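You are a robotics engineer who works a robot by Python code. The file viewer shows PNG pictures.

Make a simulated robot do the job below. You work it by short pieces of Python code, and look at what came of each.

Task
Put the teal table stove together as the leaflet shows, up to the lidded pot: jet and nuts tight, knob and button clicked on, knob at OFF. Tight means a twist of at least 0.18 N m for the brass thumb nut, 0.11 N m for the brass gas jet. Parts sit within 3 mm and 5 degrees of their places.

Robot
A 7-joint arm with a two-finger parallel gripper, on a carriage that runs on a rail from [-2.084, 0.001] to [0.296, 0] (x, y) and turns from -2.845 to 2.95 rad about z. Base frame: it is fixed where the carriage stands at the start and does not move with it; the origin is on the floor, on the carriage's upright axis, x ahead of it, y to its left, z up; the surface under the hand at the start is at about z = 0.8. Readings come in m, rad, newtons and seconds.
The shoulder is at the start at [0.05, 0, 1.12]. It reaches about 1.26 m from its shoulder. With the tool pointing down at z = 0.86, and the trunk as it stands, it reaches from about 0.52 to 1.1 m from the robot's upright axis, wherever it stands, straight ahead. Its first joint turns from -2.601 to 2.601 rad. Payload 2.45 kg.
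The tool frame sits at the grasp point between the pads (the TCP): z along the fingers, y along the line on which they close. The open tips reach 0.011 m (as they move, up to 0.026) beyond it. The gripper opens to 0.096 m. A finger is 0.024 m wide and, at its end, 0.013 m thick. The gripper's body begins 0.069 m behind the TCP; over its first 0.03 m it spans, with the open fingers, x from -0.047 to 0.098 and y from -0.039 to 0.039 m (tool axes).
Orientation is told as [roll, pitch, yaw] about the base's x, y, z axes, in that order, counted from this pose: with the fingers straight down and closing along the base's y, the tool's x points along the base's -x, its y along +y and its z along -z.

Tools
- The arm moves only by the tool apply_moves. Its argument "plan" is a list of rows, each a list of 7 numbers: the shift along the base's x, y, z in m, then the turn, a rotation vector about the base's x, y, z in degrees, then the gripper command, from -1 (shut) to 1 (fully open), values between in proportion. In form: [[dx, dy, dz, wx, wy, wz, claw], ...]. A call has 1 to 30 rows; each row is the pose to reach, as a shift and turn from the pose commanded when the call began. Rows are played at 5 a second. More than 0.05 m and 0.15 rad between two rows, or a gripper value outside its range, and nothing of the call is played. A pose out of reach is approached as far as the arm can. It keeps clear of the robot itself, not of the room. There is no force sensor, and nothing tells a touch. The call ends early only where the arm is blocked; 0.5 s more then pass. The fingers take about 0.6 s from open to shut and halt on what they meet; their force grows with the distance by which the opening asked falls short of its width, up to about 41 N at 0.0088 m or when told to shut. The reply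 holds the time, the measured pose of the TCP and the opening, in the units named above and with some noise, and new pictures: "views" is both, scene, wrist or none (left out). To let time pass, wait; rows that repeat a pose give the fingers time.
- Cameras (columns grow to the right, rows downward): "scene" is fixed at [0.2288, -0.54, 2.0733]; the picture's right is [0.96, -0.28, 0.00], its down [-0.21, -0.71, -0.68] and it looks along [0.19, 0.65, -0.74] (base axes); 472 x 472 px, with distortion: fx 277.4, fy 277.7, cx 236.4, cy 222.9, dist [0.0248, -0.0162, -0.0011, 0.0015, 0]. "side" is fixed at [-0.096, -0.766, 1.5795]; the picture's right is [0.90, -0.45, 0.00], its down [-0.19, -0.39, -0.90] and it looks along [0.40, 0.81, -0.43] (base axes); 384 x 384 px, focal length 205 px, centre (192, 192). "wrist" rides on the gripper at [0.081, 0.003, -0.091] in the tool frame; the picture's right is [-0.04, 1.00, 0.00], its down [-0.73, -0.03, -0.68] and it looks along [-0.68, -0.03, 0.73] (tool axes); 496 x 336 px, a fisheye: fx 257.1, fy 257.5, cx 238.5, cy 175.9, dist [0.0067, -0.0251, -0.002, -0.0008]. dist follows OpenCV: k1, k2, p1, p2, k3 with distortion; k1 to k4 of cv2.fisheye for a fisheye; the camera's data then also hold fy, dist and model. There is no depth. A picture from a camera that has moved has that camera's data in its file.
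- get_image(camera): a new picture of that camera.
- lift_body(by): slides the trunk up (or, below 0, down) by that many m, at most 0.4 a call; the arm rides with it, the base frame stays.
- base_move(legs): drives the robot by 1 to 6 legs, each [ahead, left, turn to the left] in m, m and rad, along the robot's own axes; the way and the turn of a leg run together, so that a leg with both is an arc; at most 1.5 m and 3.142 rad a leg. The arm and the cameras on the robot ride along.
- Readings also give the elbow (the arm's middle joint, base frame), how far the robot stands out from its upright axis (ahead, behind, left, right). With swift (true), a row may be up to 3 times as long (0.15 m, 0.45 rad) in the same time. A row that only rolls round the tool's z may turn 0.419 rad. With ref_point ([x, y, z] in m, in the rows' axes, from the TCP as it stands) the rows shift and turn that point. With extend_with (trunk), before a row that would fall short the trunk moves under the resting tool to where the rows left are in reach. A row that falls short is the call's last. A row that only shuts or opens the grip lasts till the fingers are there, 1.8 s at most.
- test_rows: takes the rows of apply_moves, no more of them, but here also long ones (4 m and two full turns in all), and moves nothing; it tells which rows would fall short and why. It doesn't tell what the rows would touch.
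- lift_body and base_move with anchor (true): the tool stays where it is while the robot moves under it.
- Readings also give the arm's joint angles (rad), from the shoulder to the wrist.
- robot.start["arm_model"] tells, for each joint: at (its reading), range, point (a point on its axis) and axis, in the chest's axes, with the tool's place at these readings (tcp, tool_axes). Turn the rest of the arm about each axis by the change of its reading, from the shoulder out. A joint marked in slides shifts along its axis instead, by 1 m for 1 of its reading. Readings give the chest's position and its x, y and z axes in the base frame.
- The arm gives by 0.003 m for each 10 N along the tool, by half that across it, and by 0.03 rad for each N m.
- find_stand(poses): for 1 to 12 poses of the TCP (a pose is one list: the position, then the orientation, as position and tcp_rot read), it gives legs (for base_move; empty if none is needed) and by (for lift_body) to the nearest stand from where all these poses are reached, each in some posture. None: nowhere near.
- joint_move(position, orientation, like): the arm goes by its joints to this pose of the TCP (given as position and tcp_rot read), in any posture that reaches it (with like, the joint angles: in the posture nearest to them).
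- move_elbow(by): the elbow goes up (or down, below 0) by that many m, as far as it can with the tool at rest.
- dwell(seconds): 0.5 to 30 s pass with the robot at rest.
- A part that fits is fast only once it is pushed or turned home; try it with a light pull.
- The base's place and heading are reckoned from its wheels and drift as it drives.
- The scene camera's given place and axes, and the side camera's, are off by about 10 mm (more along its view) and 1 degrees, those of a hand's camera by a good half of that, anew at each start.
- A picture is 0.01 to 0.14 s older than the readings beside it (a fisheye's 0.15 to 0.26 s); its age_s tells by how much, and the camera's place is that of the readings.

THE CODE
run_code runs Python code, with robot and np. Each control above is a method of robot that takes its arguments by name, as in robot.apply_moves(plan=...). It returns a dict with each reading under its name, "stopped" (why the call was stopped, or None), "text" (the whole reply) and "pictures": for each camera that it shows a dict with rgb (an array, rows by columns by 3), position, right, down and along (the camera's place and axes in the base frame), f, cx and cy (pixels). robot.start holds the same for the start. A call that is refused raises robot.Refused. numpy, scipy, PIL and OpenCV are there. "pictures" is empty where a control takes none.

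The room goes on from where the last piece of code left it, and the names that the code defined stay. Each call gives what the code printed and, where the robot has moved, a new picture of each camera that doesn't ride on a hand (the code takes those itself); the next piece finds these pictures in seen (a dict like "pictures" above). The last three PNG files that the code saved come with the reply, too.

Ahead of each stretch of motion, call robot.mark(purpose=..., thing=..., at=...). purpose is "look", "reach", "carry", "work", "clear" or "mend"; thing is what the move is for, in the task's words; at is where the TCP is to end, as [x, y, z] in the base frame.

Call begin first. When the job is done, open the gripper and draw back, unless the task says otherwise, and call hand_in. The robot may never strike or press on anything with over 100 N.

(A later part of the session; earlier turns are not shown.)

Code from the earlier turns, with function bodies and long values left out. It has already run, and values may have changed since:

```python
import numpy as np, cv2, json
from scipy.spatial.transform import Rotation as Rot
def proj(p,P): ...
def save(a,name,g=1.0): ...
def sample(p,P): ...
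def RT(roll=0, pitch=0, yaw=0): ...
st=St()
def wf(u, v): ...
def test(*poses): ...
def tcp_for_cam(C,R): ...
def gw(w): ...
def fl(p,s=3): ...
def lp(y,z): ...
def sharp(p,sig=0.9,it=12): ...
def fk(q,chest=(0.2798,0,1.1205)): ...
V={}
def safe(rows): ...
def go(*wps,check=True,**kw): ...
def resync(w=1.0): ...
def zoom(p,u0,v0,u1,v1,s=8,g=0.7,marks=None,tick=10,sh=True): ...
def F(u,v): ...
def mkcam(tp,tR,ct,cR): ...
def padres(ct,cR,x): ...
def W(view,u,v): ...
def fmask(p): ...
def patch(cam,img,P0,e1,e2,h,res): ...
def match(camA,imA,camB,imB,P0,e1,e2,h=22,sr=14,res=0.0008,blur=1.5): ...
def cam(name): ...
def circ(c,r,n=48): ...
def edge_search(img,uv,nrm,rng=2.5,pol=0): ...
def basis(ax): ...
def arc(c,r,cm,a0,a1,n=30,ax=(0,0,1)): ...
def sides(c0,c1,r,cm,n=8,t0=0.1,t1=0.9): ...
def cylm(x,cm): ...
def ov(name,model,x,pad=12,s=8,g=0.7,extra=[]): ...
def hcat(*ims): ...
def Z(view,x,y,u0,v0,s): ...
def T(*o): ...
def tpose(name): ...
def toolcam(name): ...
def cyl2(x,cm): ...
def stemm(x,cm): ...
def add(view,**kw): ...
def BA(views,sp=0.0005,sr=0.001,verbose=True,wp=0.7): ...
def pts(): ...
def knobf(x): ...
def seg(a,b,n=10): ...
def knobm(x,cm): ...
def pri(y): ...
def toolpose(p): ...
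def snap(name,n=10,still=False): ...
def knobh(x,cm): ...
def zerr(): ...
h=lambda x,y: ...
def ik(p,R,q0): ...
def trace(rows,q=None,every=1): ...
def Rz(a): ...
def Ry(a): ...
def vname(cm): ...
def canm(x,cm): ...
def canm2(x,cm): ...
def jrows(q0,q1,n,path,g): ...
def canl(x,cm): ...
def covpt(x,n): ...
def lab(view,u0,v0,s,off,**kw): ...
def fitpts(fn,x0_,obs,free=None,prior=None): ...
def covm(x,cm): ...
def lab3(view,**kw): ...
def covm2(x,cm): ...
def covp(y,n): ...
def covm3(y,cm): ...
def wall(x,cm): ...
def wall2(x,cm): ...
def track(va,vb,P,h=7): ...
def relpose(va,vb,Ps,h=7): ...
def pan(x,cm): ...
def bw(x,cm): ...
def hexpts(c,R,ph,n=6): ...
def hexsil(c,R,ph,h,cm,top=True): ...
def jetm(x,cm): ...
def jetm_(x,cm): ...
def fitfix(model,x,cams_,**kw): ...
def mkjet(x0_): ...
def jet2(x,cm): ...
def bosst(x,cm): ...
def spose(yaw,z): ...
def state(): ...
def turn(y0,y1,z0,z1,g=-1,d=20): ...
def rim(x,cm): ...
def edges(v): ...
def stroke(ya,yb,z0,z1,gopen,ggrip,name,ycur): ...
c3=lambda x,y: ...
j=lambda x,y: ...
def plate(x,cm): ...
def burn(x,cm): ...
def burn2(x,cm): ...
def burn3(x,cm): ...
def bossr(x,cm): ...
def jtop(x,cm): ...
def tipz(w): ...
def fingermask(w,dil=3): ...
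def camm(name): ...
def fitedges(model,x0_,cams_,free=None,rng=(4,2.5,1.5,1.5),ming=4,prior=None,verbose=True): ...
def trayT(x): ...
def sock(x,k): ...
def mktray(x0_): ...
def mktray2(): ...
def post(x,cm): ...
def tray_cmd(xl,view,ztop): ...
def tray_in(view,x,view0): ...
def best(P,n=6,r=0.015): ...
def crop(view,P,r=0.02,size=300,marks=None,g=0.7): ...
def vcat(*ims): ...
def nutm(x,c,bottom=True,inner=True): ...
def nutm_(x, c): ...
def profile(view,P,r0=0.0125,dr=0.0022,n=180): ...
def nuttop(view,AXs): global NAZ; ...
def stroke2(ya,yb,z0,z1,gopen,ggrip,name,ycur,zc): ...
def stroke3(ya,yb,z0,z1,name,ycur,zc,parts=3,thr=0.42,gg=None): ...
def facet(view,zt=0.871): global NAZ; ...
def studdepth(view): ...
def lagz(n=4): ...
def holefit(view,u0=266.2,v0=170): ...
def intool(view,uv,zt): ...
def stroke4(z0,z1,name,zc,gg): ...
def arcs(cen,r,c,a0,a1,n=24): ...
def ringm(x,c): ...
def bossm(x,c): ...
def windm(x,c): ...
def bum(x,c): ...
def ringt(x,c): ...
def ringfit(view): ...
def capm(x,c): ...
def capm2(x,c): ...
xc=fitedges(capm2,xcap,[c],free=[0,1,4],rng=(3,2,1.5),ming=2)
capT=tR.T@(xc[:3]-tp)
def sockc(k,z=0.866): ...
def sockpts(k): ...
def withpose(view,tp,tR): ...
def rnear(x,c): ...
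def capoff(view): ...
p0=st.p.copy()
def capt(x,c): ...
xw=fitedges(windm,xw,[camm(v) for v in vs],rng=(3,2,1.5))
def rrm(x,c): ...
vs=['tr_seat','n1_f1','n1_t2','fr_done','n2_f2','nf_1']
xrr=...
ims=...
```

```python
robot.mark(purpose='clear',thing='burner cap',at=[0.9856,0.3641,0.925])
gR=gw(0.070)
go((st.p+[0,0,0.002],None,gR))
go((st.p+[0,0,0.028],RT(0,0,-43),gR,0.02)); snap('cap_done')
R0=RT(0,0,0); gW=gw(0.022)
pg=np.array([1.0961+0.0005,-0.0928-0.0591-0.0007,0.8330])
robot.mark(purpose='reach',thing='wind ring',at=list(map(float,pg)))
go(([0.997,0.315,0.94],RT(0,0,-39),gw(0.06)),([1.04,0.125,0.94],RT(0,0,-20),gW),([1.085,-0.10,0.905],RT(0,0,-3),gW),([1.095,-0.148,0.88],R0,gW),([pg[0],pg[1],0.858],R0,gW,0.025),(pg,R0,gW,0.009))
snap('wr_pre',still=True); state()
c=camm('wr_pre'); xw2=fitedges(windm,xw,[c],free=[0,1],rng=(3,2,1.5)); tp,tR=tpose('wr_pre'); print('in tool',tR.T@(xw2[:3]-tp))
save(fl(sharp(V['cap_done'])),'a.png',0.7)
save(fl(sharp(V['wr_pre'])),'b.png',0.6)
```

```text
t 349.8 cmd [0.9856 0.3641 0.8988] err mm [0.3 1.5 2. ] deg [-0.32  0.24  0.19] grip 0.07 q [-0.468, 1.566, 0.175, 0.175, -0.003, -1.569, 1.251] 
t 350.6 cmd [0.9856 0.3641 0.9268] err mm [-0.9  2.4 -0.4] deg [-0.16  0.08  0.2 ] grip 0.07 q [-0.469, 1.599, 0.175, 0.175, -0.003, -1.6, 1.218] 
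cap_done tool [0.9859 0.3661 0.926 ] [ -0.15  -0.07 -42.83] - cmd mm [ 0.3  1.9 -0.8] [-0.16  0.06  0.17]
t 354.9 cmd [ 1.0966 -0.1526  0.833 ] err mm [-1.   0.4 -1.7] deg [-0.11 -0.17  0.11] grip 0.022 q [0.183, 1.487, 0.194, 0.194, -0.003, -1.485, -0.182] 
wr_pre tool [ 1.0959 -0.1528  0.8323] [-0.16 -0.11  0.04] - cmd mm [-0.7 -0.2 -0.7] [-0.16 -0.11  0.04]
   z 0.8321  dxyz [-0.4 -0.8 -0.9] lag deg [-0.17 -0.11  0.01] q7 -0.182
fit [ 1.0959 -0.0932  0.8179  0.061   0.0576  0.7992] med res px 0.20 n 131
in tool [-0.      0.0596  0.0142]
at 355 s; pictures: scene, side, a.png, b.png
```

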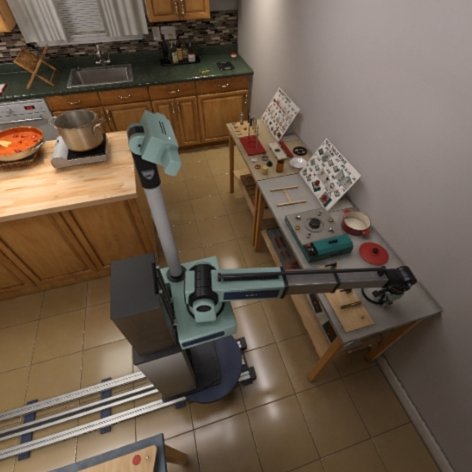

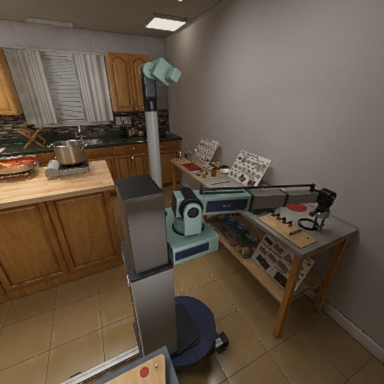

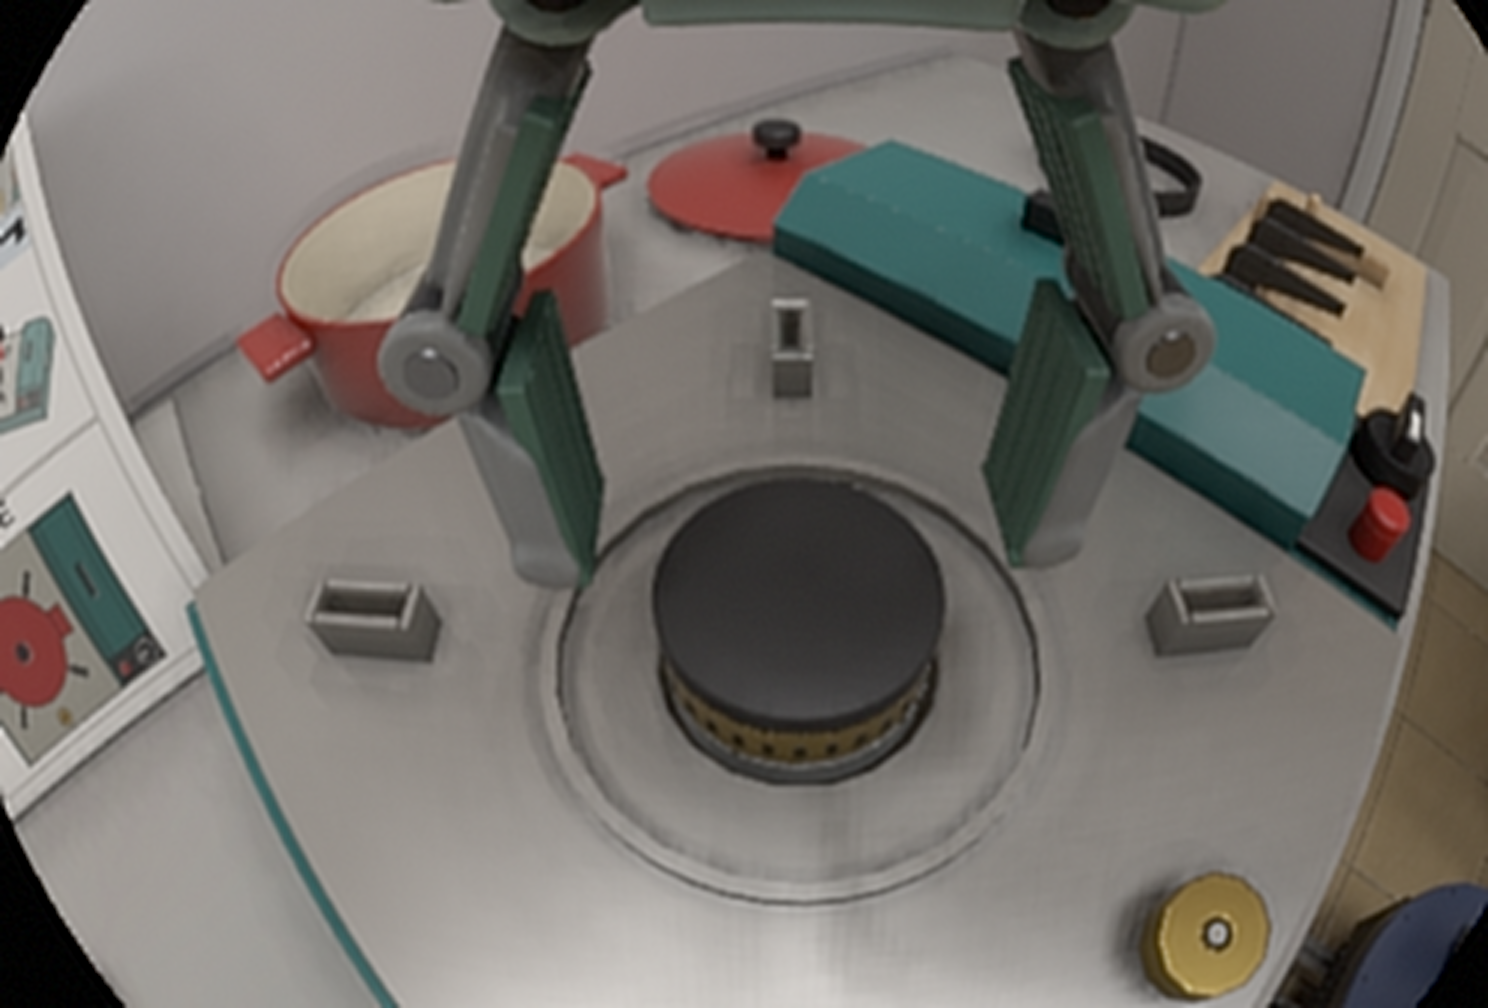

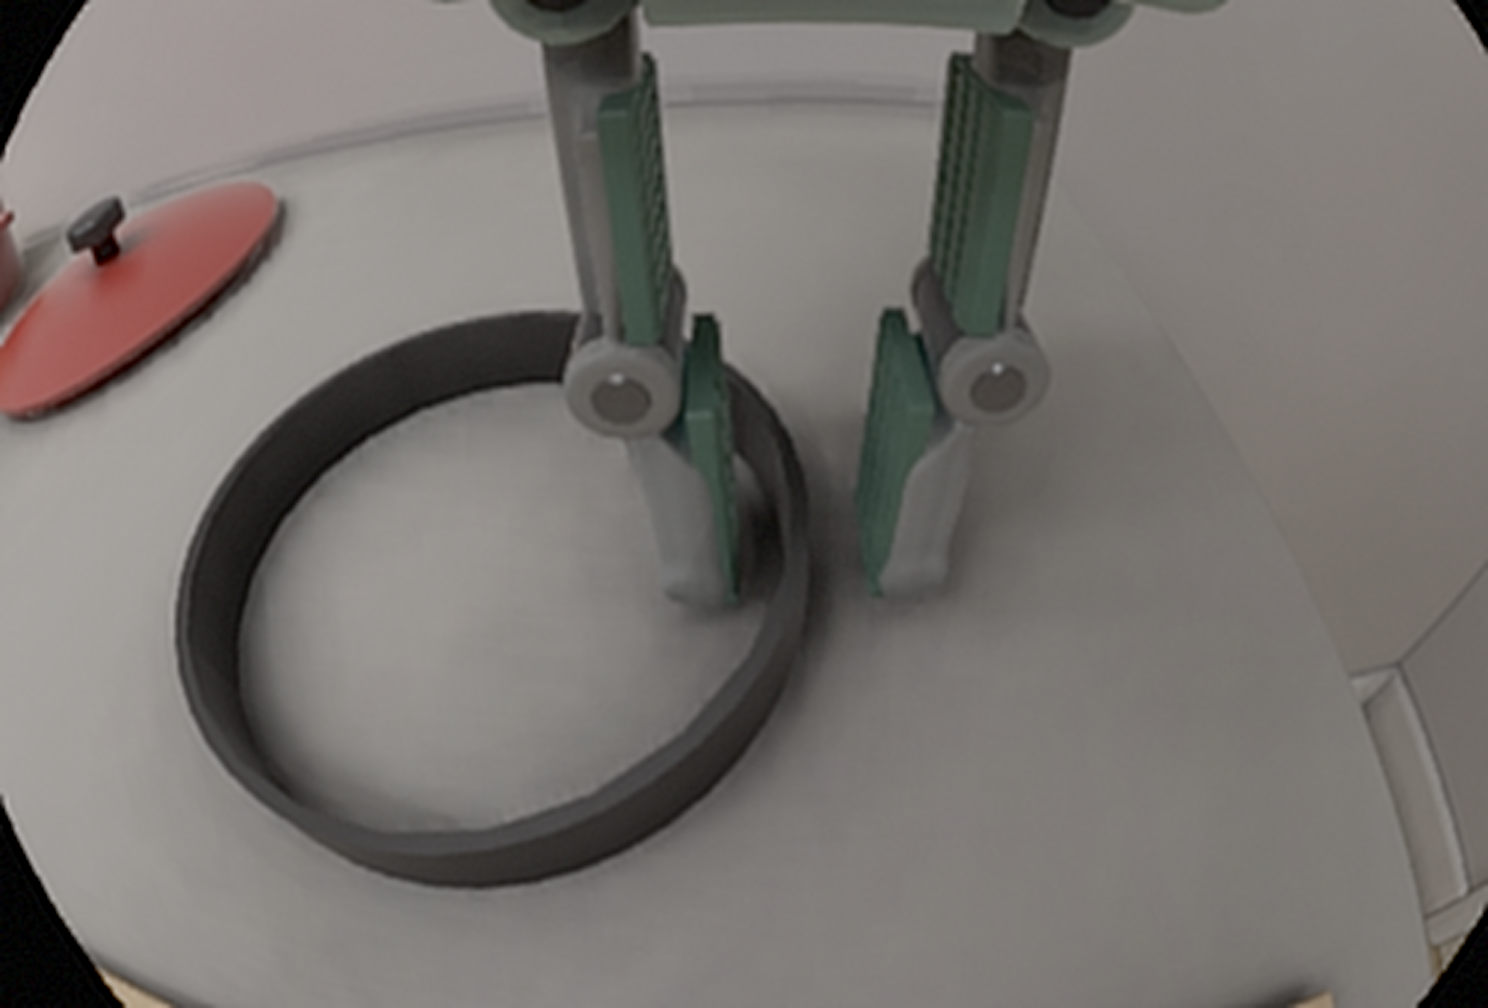

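```python
go((None,None,-1)); snap('wr_grip')
c=camm('wr_grip'); xw2=fitedges(windm,xw,[c],free=[0,1],rng=(3,2,1.5)); tp,tR=tpose('wr_grip'); wrT=tR.T@(xw2[:3]-tp); print('in tool',wrT,st.r['grip_width'])
RRC=np.array([0.9860,0.3633,0.8615])
Rh=Rot.from_euler('x',-1.0,degrees=True).as_matrix()@R0
ph=np.r_[RRC[:2],0]-Rh@[wrT[0],wrT[1],0.033]; ph[2]=0.9045; ph[:2]+=[-0.0007,-0.0005]
robot.mark(purpose='carry',thing='wind ring',at=[float(ph[0]),float(ph[1]),0.889])
go((st.p+[0,0.001,0.03],R0,-1,0.02),([1.088,-0.115,0.91],R0,-1),([1.065,-0.02,0.947],R0,-1),([0.995,0.27,0.947],Rh,-1),([ph[0],ph[1],0.935],Rh,-1),(ph,Rh,-1,0.009))
snap('wr_hov',still=True); state()
save(fl(sharp(V['wr_hov'])),'a.png',0.6)
```

```text
t 356.1 cmd [ 1.0966 -0.1526  0.833 ] err mm [-1.1  0.5 -1.8] deg [-0.11 -0.17  0.11] grip 0.0041 q [0.183, 1.487, 0.194, 0.194, -0.002, -1.485, -0.183] 
wr_grip tool [ 1.0959 -0.1527  0.8323] [-0.14 -0.12  0.07] - cmd mm [-0.7 -0.1 -0.7] [-0.14 -0.12  0.07]
fit [ 1.0963 -0.0939  0.8179  0.061   0.0576  0.7992] med res px 0.23 n 135
in tool [-0.0005  0.0588  0.0142] 0.0041
t 360.6 cmd [0.9848 0.3046 0.9045] err mm [-0.2  0.3 -1.1] deg [-0.26  0.17 -0.11] grip 0.0041 q [-0.405, 1.573, 0.162, 0.162, -0.019, -1.581, 0.407] 
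wr_hov tool [0.9852 0.3054 0.9036] [-1.17  0.15 -0.04] - cmd mm [ 0.4  0.8 -0.9] [-0.17  0.15 -0.04]
   z 0.9037  dxyz [ 0.3  0.3 -0.8] lag deg [-0.17  0.15 -0.05] q7 0.405
at 361 s; pictures: scene, side, a.png
```

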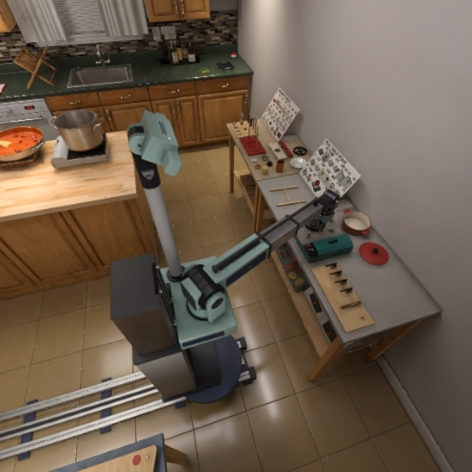

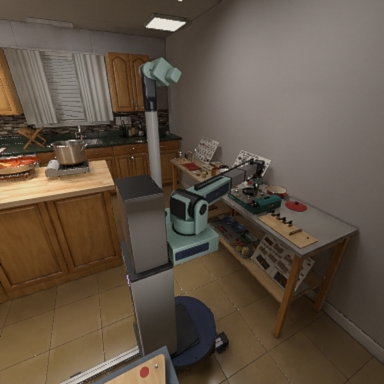

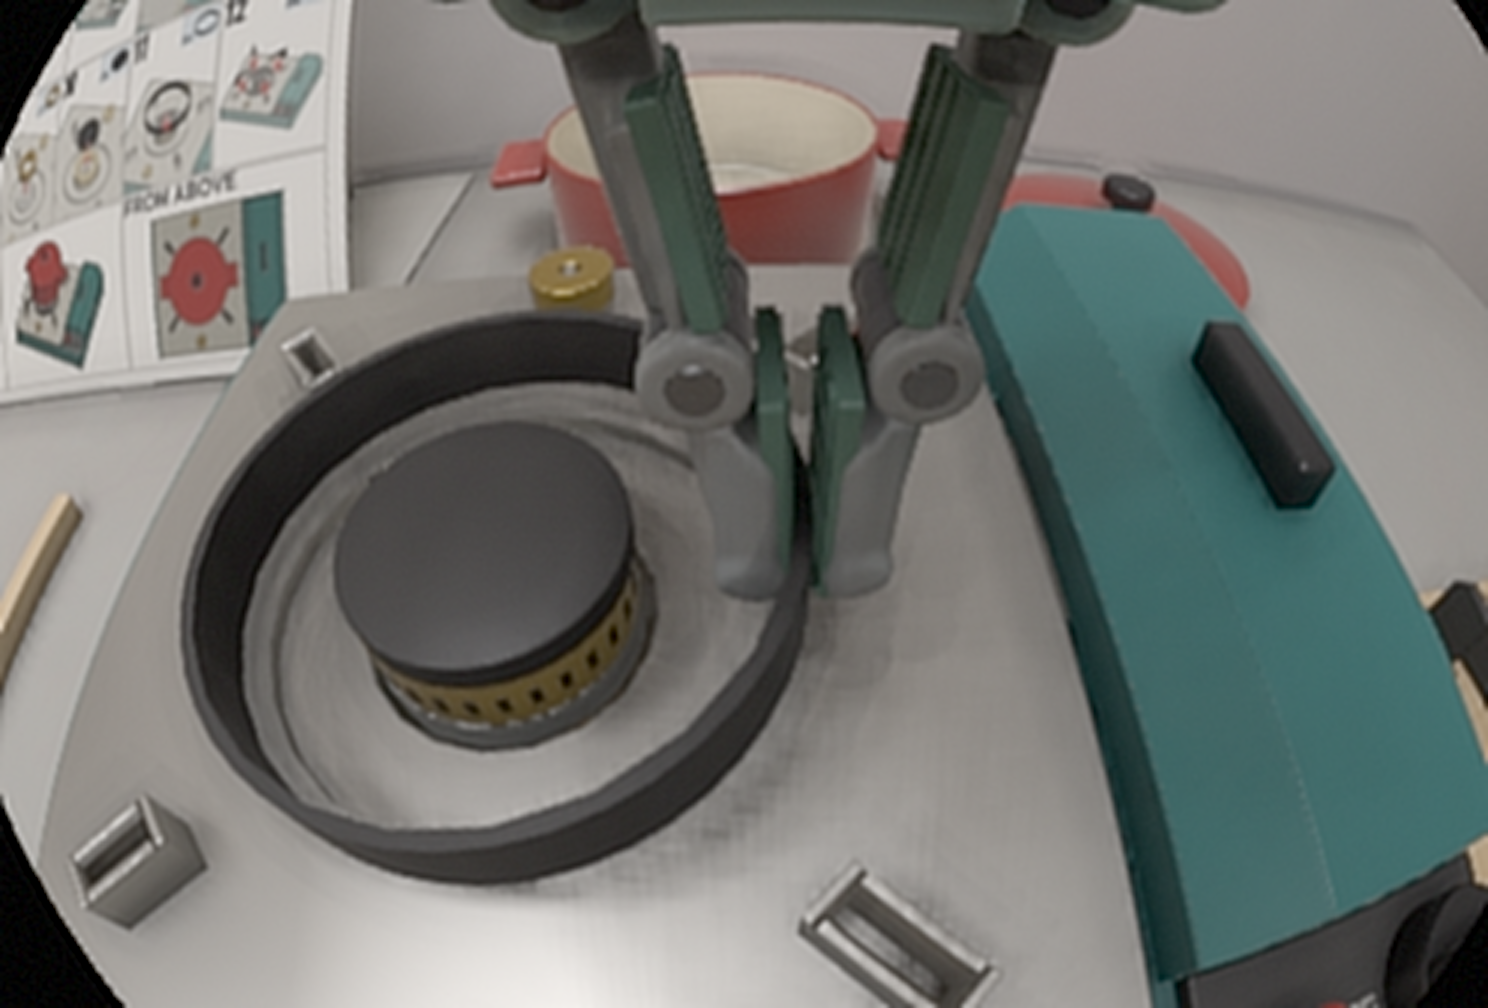

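```python
def boxedges(o,d,n,sl,sw,z0,z1,cpos,top=False):
    """visible strong edges of an upright box: base edges of visible faces, silhouette uprights"""
    C=[o+d*a*sl+n*b*sw for a,b in [(1,1),(-1,1),(-1,-1),(1,-1)]]; N=[n,-d,-n,d]; L=[]
    vis=[(cpos-(C[i]+C[(i+1)%4])/2)[:2]@N[i][:2]/np.linalg.norm(cpos-o) for i in range(4)]
    return C,vis
VIS={}
def platem(x,c,parts=('s','r','h')):
    cx,cy,z,yaw,rs,sl,sw,sh,ro,ri,hr,rh=x[:12]; key=tuple(np.round(c['position'],2)); L=[]; o=np.array([cx,cy,z])
    if 's' in parts:
      for k in range(4):
        a=yaw+np.radians(45+90*k); d=np.array([np.cos(a),np.sin(a),0]); n=np.array([-d[1],d[0],0])
        C,vis=boxedges(o+d*rs,d,n,sl,sw,0,sh,c['position']); vis=VIS.setdefault((key,k),vis); up=np.array([0,0,sh])
        for i in range(4):
            A_,B_=C[i],C[(i+1)%4]; m=8 if i%2==0 else 4
            if vis[i]>0.2: L.append(seg(A_+(B_-A_)*.15,B_+(A_-B_)*.15,m))
            elif vis[i]<-0.05 and 't' in parts: L.append(seg(A_+(B_-A_)*.15,B_+(A_-B_)*.15,m)+up)
            if (vis[i]>0.15 and vis[i-1]<-0.02) or (vis[i]<-0.02 and vis[i-1]>0.15): L.append(seg(A_+up*.2,A_+up*.8,5))
    if 'r' in parts: L+=[arcs(o+[0,0,hr],ri,c,130,230,30),arcs(o,ri,c,135,225,30),arcs(o+[0,0,hr],ro,c,-60,60,30),arcs(o,ro,c,-60,60,30)]
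    if 'h' in parts: L+=[arcs(o,rh,c,-70,70,24)]
    return L
xp=np.array([0.986,0.3633,0.856,np.radians(-0.4),0.1,0.014,0.0057,0.013,0.057,0.054,0.005,0.032])
vs=['n2_hov','n2_t1','n2_t4','n2_f2','nf_1','n1_hov','n1_t2','n1_f1','fr_hov','cap_hov','tr_seat']
cams_={v:camm(v) for v in vs}
for it in range(3):
    xp=fitedges(platem,xp,list(cams_.values()),rng=(2.5,1.5,1.2) if it==0 else (1.2,),ming=3)
    for v in vs:
        y=fitedges(platem,xp,[cams_[v]],free=[0,1,2,3],rng=(2,1.2),ming=3,verbose=False,prior=lambda y:np.r_[(y[:3]-xp[:3])/0.002,(y[3]-xp[3])/0.004])
        c=cams_[v]; M=Rz(np.degrees(xp[3]-y[3])); c2=dict(c); c2['position']=xp[:3]+M@(c['position']-y[:3])
        for k in ('right','down','along'): c2[k]=M@np.array(c[k])
        if it==0: print(v,np.round((y[:3]-xp[:3])*1000,1),np.round(np.degrees(y[3]-xp[3]),2))
        cams_[v]=c2
print(xp,np.degrees(xp[3]))
c=cams_['n2_hov']; save(zoom(c,0,130,496,336,3,marks=platem(xp,c),tick=50),'a.png')
c=cams_['cap_hov']; save(zoom(c,60,60,460,310,4,marks=platem(xp,c),tick=50),'b.png')
```

```text
fit [ 0.9857  0.3633  0.8566 -0.0083  0.1     0.0137  0.0056  0.0133  0.0569  0.0543  0.0048  0.0319] med res px 0.39 n 1455
n2_hov [-0.1 -0.3 -1.4] -0.03
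n2_t1 [-0.3 -0.4 -0.3] -0.06
n2_t4 [-0.3  0.4  0.6] 0.0
n2_f2 [ 0.1 -0.9  0.2] -0.55
nf_1 [ 0.3 -0.6 -0.4] 0.02
n1_hov [-1.3  1.2 -1.8] -0.03
n1_t2 [0.1 2.6 0.3] -1.13
n1_f1 [-0.5 -0.1 -0.7] -0.17
fr_hov [ 1.3 -0.  -0.8] 0.04
cap_hov [ 0.7  0.4 -0.8] -0.02
tr_seat [-0.4 -0.3  0.2] -0.05
fit [ 0.9857  0.3633  0.8569 -0.0079  0.1001  0.0143  0.0058  0.0155  0.057   0.054   0.0047  0.0319] med res px 0.16 n 1450
fit [ 0.9857  0.3633  0.8569 -0.0079  0.1001  0.0143  0.0059  0.015   0.0571  0.0539  0.0047  0.0319] med res px 0.14 n 1443
[ 0.9857  0.3633  0.8569 -0.0079  0.1001  0.0143  0.0059  0.015   0.0571  0.0539  0.0047  0.0319] -0.45360519046218606
at 361 s; pictures: a.png, b.png
```

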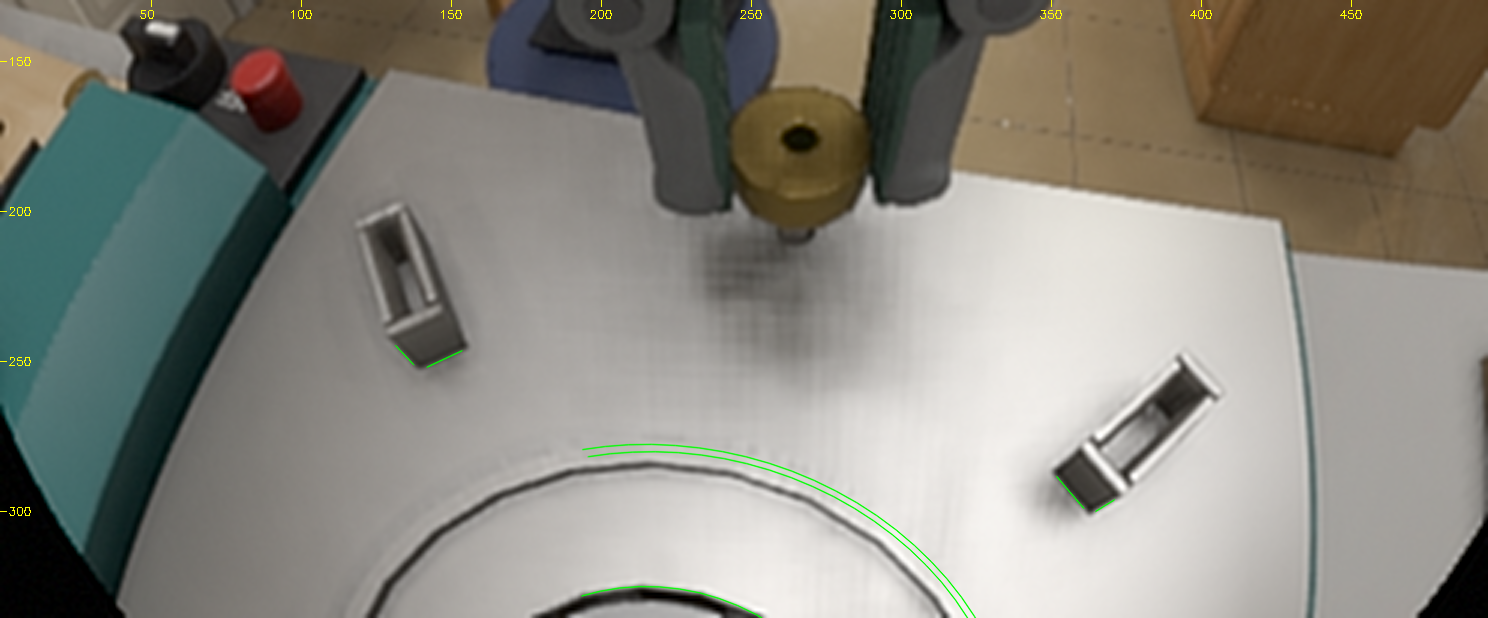

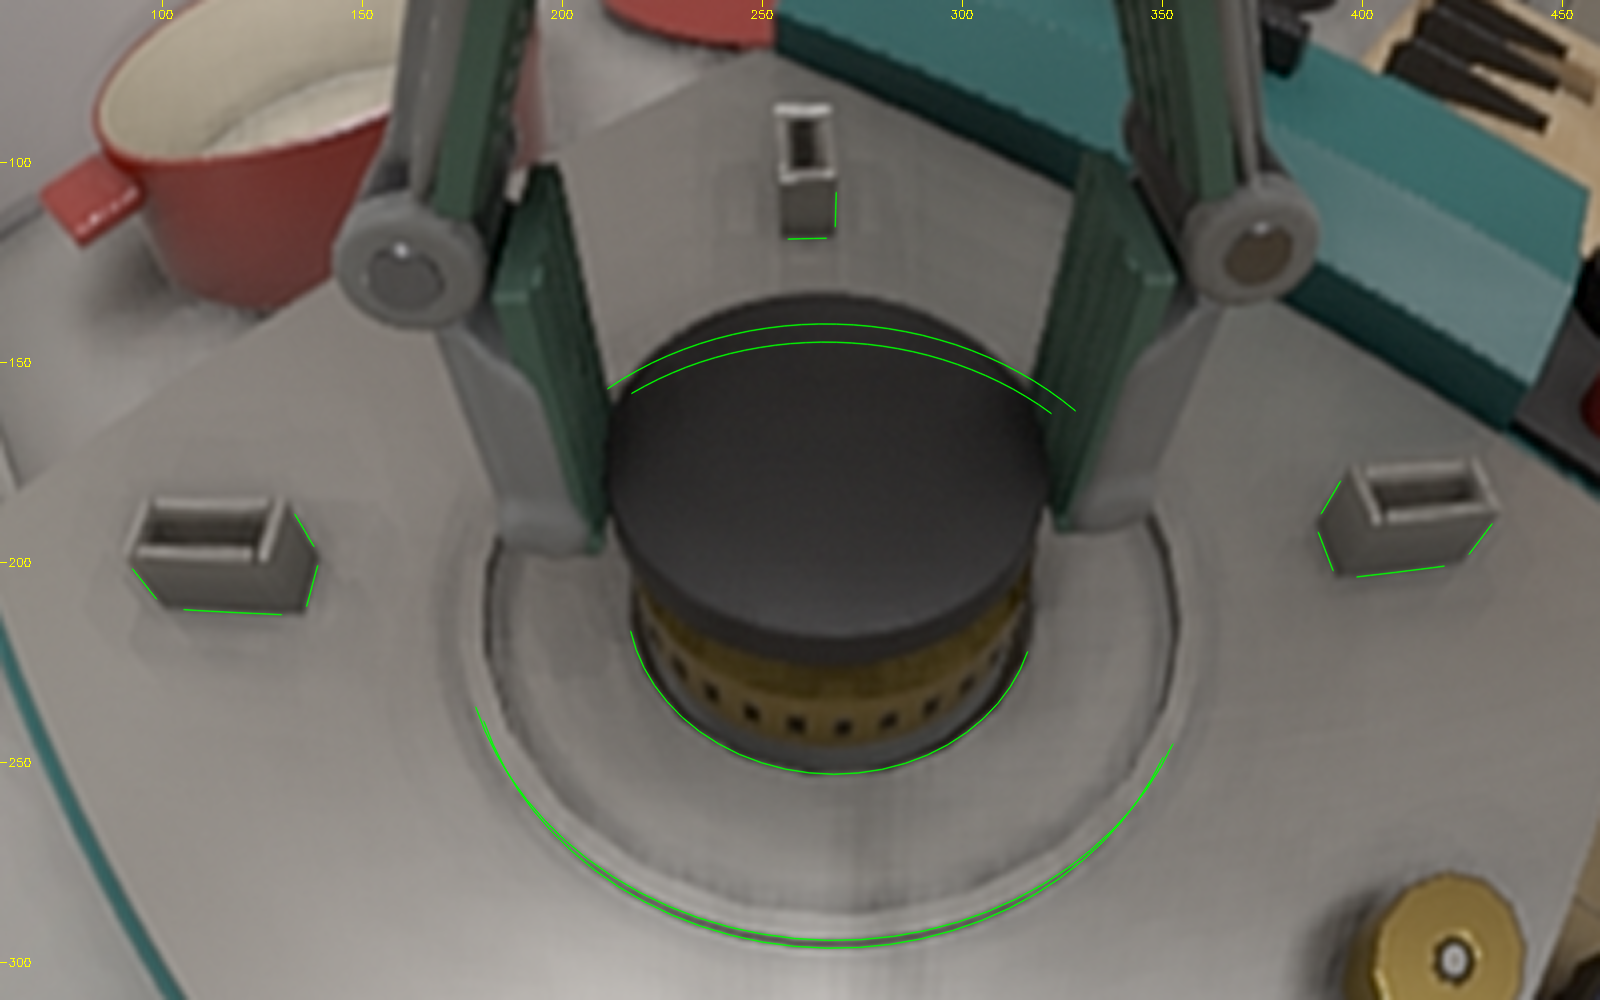

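```python
xp[2]=0.8565; xp[7]=0.013
def windt(x,c):
    R=Rot.from_rotvec([x[6],x[7],0]).as_matrix(); o=np.array(x[:3]); cx,cy,zt,ro,ri,h=x[:6]; zb=zt-h
    L=[arcs([cx,cy,zt],ro,c,100,260,60),arcs([cx,cy,zb],ro,c,-55,55,40),arcs([cx,cy,zt],ri,c,-55,55,40),arcs([cx,cy,zb],ri,c,115,245,50)]
    return [o+(l-o)@R.T for l in L]
def wrfit(view,free=[0,1,2,6,7],x0=None):
    c=camm(view); tp,tR=tpose(view)
    if x0 is None: x0=np.r_[tp+tR@wrT,wgeo,Rot.from_matrix(tR@tpose('wr_grip')[1].T).as_rotvec()[:2]]
    y=fitedges(windt,x0,[c],free=free,rng=(3,2,1.5),verbose=False); R=Rot.from_rotvec([y[6],y[7],0]).as_matrix()
    b=y[:3]+R@[0,0,-y[5]]; print(view,'ring bottom',b,'tilt deg',np.round(np.degrees(y[6:8]),2),'top in tool',tR.T@(y[:3]-tp)); return y,b
wgeo=np.array([0.061,0.0576,0.0187])
y,b=wrfit('wr_pre',free=[0,1,3,4,5],x0=np.r_[1.0959,-0.0932,0.8179,wgeo,0,0]); print(y); wgeo=y[3:6]
wrfit('wr_grip'); y,b=wrfit('wr_hov')
def platew(x,c):
    o=np.array(x[:3]); L=platem(x,c,('s',))
    return L+[arcs(o,x[11],c,-70,70,30),arcs(o+[0,0,x[10]],x[9],c,-150,-90,24)]
c=camm('wr_hov')
# hide what the ring and cap cover
def addmask(c,polys):
    m=c['mask'].copy().astype(np.uint8)
    for P in polys: cv2.fillConvexPoly(m,cv2.convexHull(np.round(proj(c,P)).astype(np.int32)),1)
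    c=dict(c); c['mask']=m; return c
def ringpolys(y,grow=0.002):
    R=Rot.from_rotvec([y[6],y[7],0]).as_matrix(); out=[]
    for a in np.radians(np.arange(0,360,10)):
        P=np.array([[r*np.cos(t),r*np.sin(t),z] for r in (y[4]-grow,y[3]+grow) for t in (a,a+0.18) for z in (grow,-y[5]-grow)]); out.append(y[:3]+P@R.T)
    return out
cm_=addmask(c,ringpolys(y))
yp=fitedges(platew,xp,[cm_],free=[0,1,2,3],rng=(2.5,1.5,1.2),ming=3,prior=lambda y:np.r_[(y[:3]-xp[:3])/0.003,(y[3]-xp[3])/0.002])
print('offset mm',(yp[:2]-b[:2])*1000,'gap',b[2]-yp[2]-0.005)
save(zoom(c,10,80,360,336,4,0.6,marks=platew(yp,c)+windt(y,c),tick=50),'a.png')
```

```text
wr_pre ring bottom [ 1.0961 -0.093   0.7986] tilt deg [0. 0.] top in tool [-0.0002  0.0598  0.0142]
[ 1.0961 -0.093   0.8179  0.0611  0.0578  0.0193  0.      0.    ]
wr_grip ring bottom [ 1.0966 -0.0938  0.7986] tilt deg [0.13 0.1 ] top in tool [-0.0008  0.0589  0.0142]
wr_hov ring bottom [0.986  0.3638 0.8684] tilt deg [-1.1   0.24] top in tool [-0.0009  0.0591  0.0146]
fit [ 0.9859  0.3641  0.8564 -0.0112  0.1001  0.0143  0.0059  0.013   0.0571  0.0539  0.0047  0.0319] med res px 0.10 n 85
offset mm [-0.1098  0.3256] gap 0.007045129858849313
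at 361 s; pictures: a.png
```

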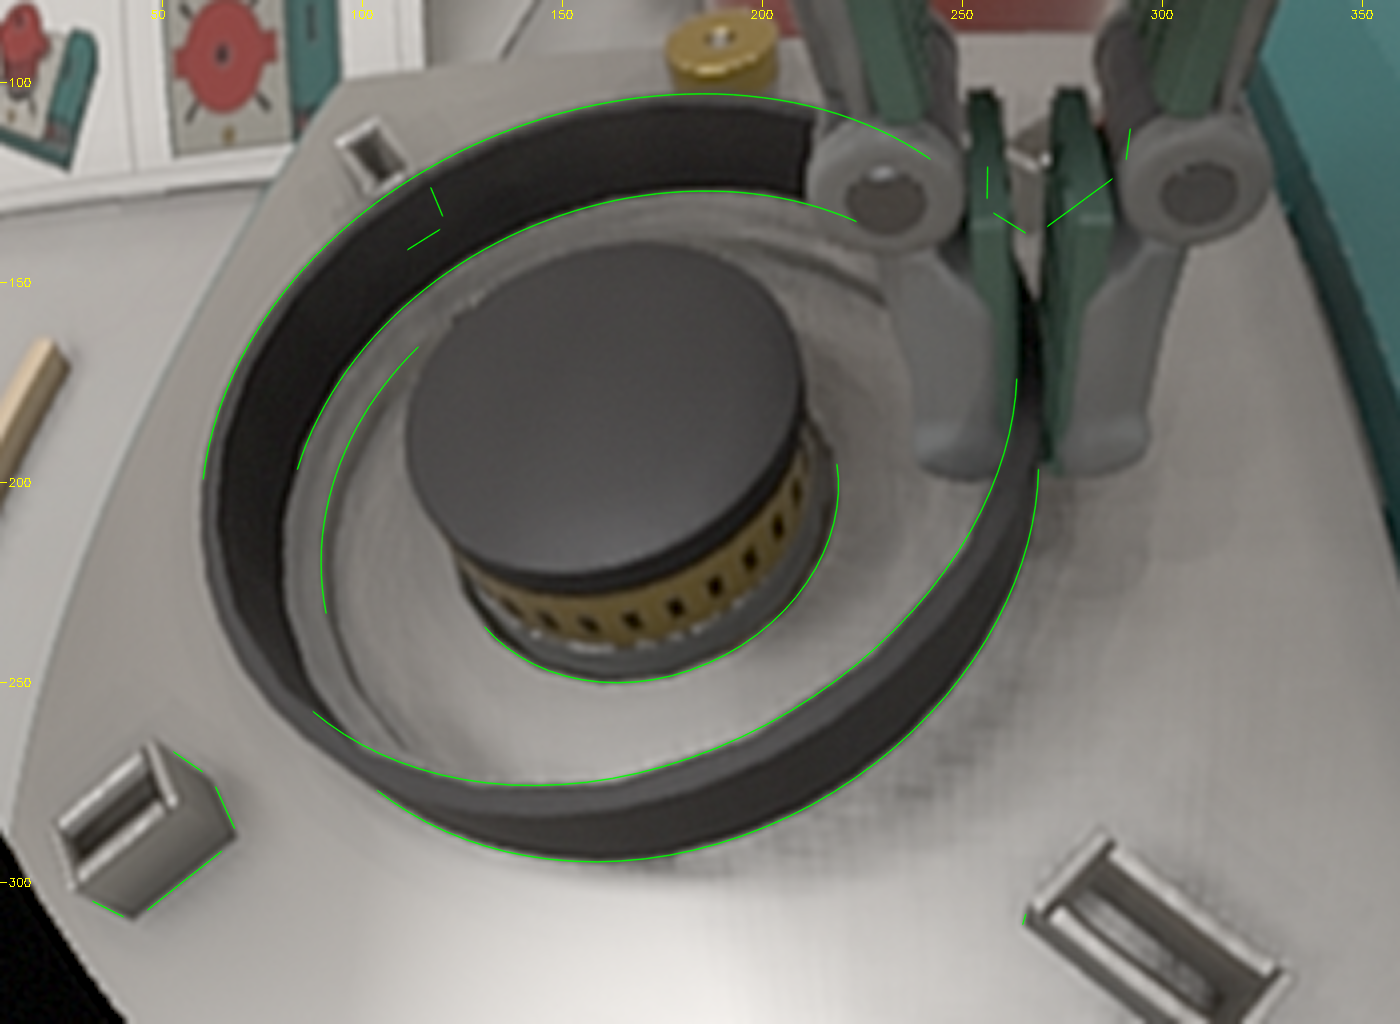

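```python
tp,tR=tpose('wr_hov'); lev=b-tp   # TCP -> ring's bottom centre
def wrpose(tilt,dxy,dz):
    M=Rot.from_rotvec(np.radians([tilt+1.1,-0.2,0])).as_matrix()
    return V['wr_hov']['cp']+lev-M@lev+np.r_[dxy,dz],M@V['wr_hov']['cR']
go((*wrpose(-2,[-0.0001,0.0006],-0.004),-1,0.004),(*wrpose(-2,[-0.0001,0.0006],-0.009),-1,0.0015)); snap('wr_in',still=True); state()
def wroff(view):
    y,b=wrfit(view); cm_=addmask(camm(view),ringpolys(y))
    yp=fitedges(platew,xp,[cm_],free=[0,1,2,3],rng=(2.5,1.5,1.2),ming=3,prior=lambda y:np.r_[(y[:3]-xp[:3])/0.003,(y[3]-xp[3])/0.002],verbose=False)
    print('offset mm',(yp[:2]-b[:2])*1000,'bottom over plate mm',(b[2]-yp[2])*1000); return y,b,yp
wroff('wr_in')
save(zoom(cam('wr_in'),10,80,360,336,4,0.6,tick=50),'a.png')
```

```text
t 362.3 cmd [0.9846 0.3057 0.8964] err mm [0.4 0.3 1.1] deg [-0.11 -0.14 -0.  ] grip 0.0041 q [-0.41, 1.562, 0.162, 0.162, -0.031, -1.571, 0.412] 
wr_in tool [0.9853 0.3062 0.8967] [-1.91 -0.27 -0.04] - cmd mm [0.7 0.5 0.3] [-0.01 -0.07 -0.04]
   z 0.8971  dxyz [0.5 0.2 0.7] lag deg [ 0.01 -0.08 -0.07] q7 0.412
wr_in ring bottom [0.9864 0.3642 0.8608] tilt deg [-1.82 -0.24] top in tool [-0.001   0.0591  0.0147]
offset mm [-0.0927 -0.4716] bottom over plate mm 4.226425622252172
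at 363 s; pictures: scene, side, a.png
```

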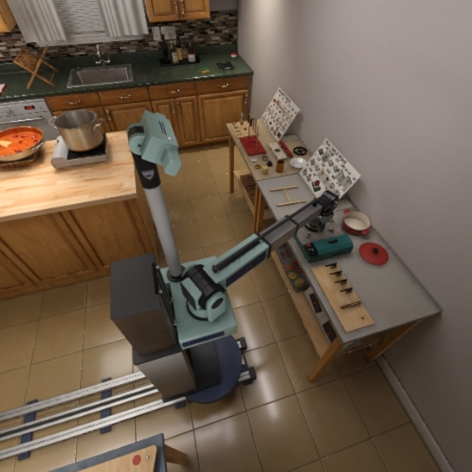

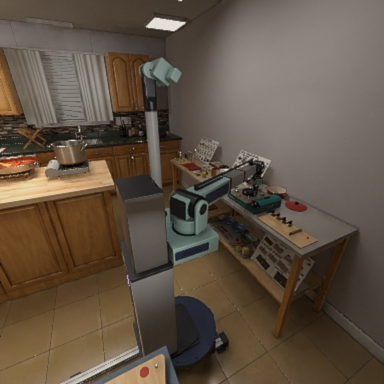

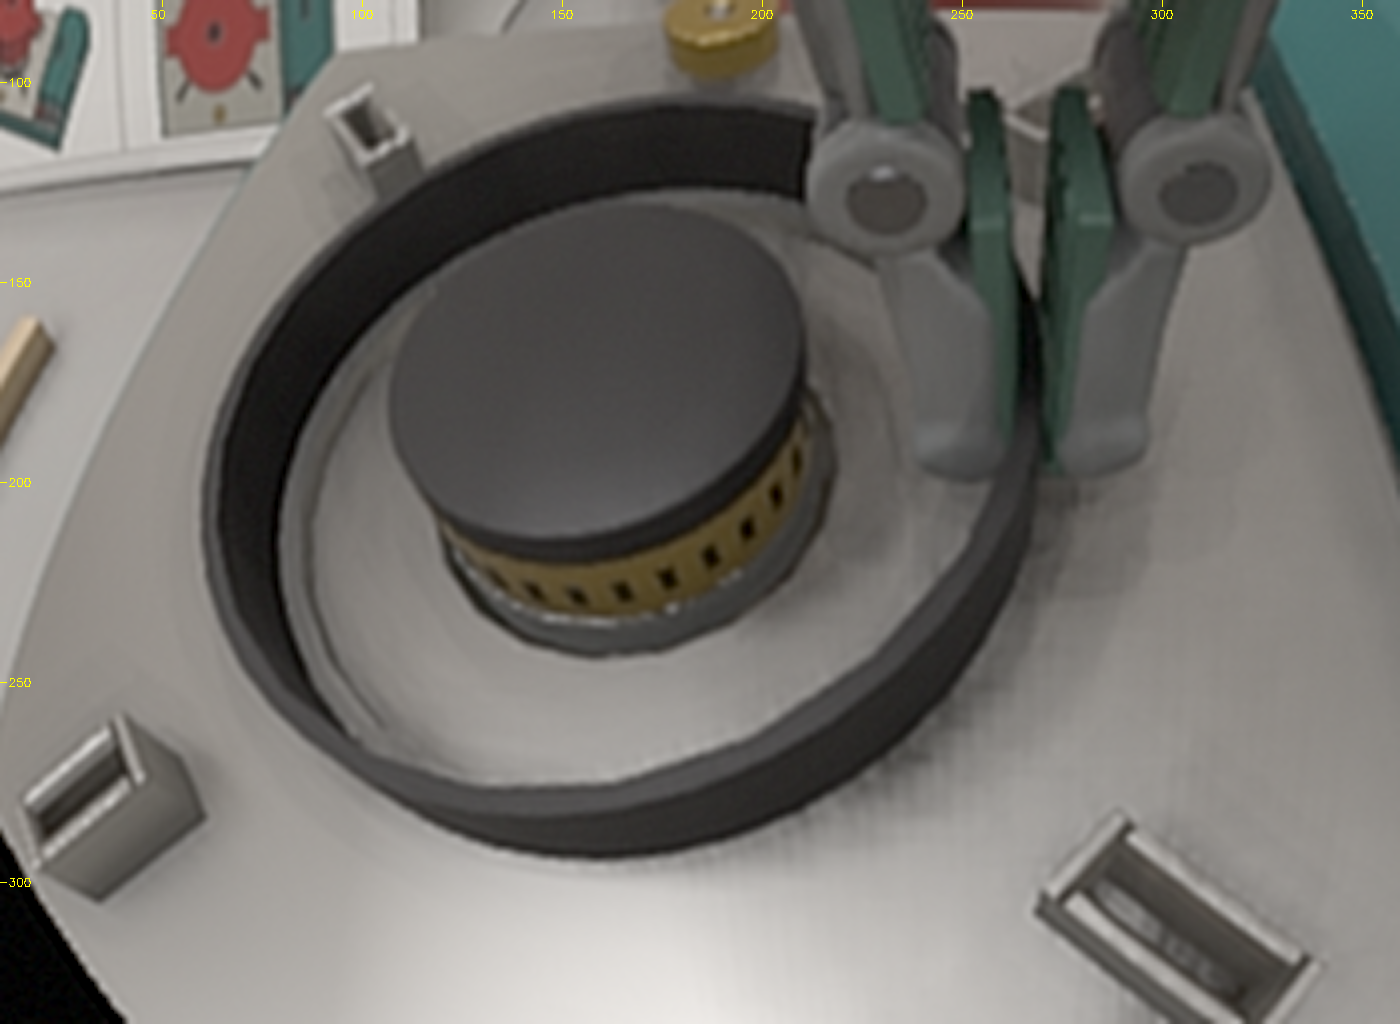

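```python
go((*wrpose(-1.7,[-0.0002,-0.0001],-0.0100),-1,0.001),(*wrpose(-0.6,[-0.0002,-0.0001],-0.0122),-1,0.0013),(*wrpose(0,[-0.0002,0.0000],-0.0132),-1,0.0013)); snap('wr_seat',still=True); state()
wroff('wr_seat')
save(zoom(cam('wr_seat'),10,80,360,336,4,0.6,tick=50),'a.png')
```

```text
t 364.7 cmd [0.9845 0.3039 0.8902] err mm [ 0.4 -1.5  0.2] deg [-0.33 -0.14  0.  ] grip 0.0041 q [-0.4, 1.555, 0.161, 0.161, -0.003, -1.552, 0.401] 
wr_seat tool [0.9854 0.3035 0.8907] [ 0.01 -0.3  -0.04] - cmd mm [ 0.9 -0.3  0.5] [-0.09 -0.1  -0.04]
   z 0.8910  dxyz [ 1.8 -1.   0.8] lag deg [-0.08 -0.12 -0.06] q7 0.4
wr_seat ring bottom [0.9866 0.3627 0.8568] tilt deg [ 0.3  -0.14] top in tool [-0.001   0.059   0.0146]
offset mm [0.3082 0.8618] bottom over plate mm 0.4542569068304303
at 365 s; pictures: scene, side, a.png
```

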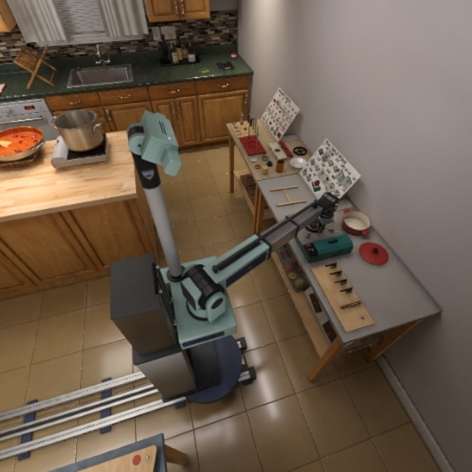

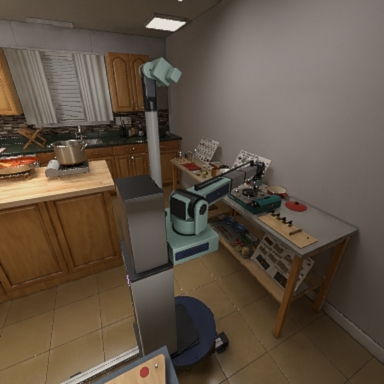

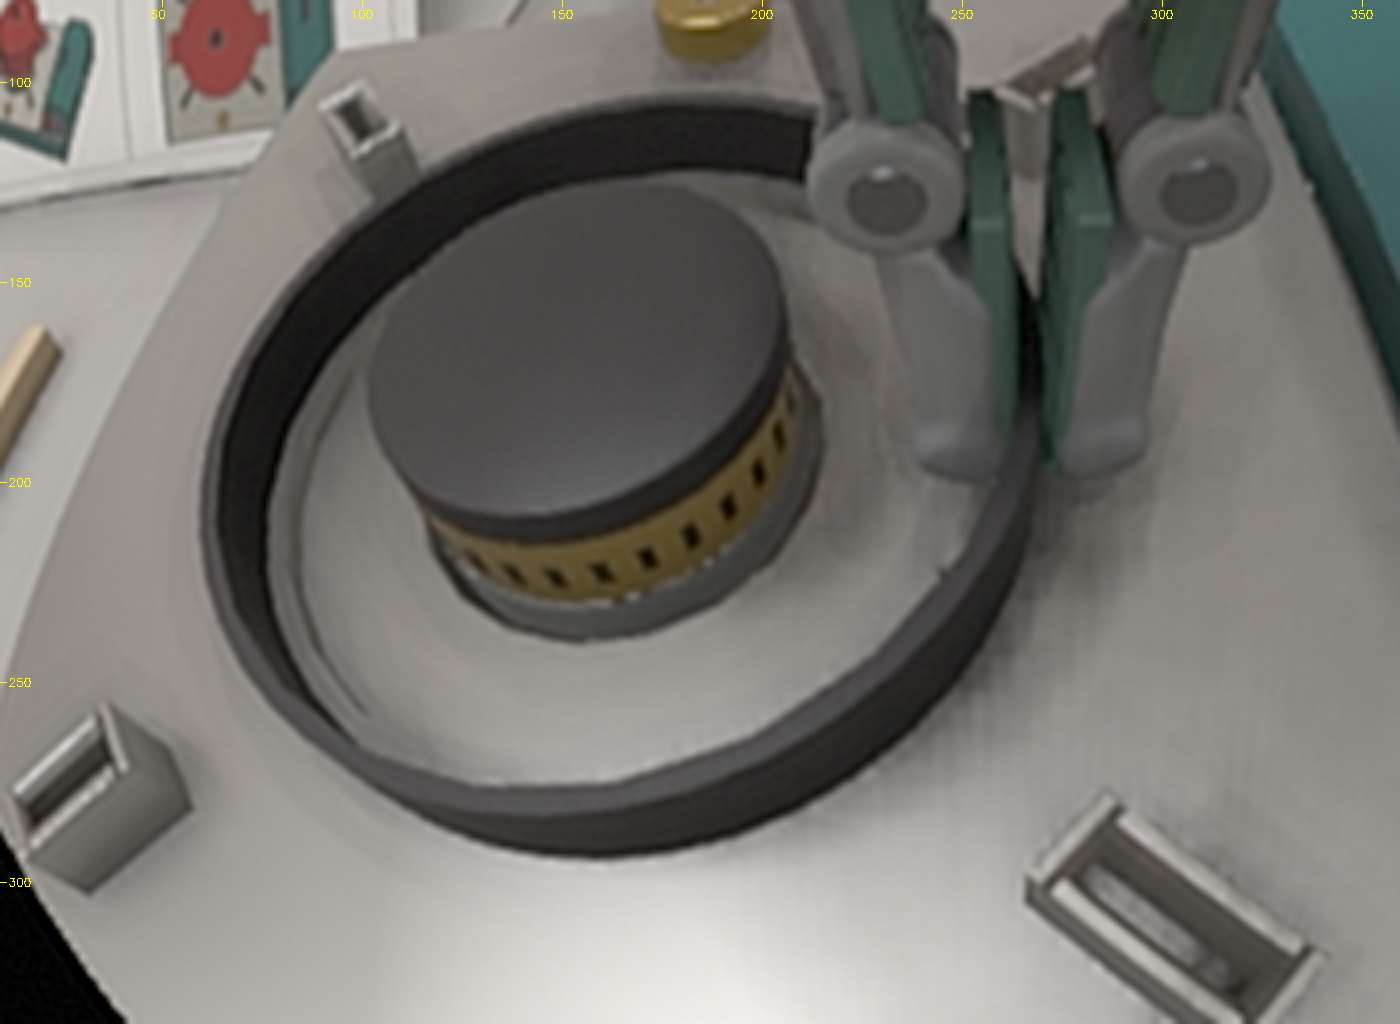

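```python
def plane_y(view,y,x0=0.90,x1=1.0,z0=0.80,z1=0.86,res=0.00015,g=0.45):
    c=cam(view); xs=np.arange(x0,x1,res); zs=np.arange(z1,z0,-res); Z_,X_=np.meshgrid(zs,xs,indexing='ij')
    c2=dict(c); c2['rgb']=sharp(V[view],0.9,10)['rgb']
    im=sample(c2,np.stack([X_,np.full_like(X_,y),Z_],-1)); im=(255*(np.clip(im,0,255)/255)**g).astype(np.uint8).copy()
    for x_ in np.arange(x0,x1,0.01):
        u=int(round((x_-x0)/res)); cv2.line(im,(u,0),(u,8),(255,255,0),1); cv2.putText(im,'%.2f'%x_,(u-14,20),0,0.38,(255,255,0),1)
        for z_ in np.arange(z0,z1,0.01): cv2.drawMarker(im,(u,int(round((z1-z_)/res))),(0,255,255),cv2.MARKER_CROSS,5,1)
    for z_ in np.arange(z0,z1,0.01):
        v=int(round((z1-z_)/res)); cv2.putText(im,'%.2f'%z_,(4,v-3),0,0.38,(255,255,0),1)
    cv2.putText(im,view,(im.shape[1]-90,im.shape[0]-8),0,0.5,(0,255,255),1); return im
save(vcat(hcat(plane_y('fr_pre',-0.0025),plane_y('cov_hov',0.0478)),hcat(plane_y('B',0.0478),plane_y('sh_pre',0.042)),hcat(plane_y('jet_grip',0.092),plane_y('fr_pre',0.0478))),'a.png')
save(zoom(cam('fr_pre'),335,90,496,336,5,0.5),'b.png')
```

```text
at 365 s; pictures: a.png, b.png
```

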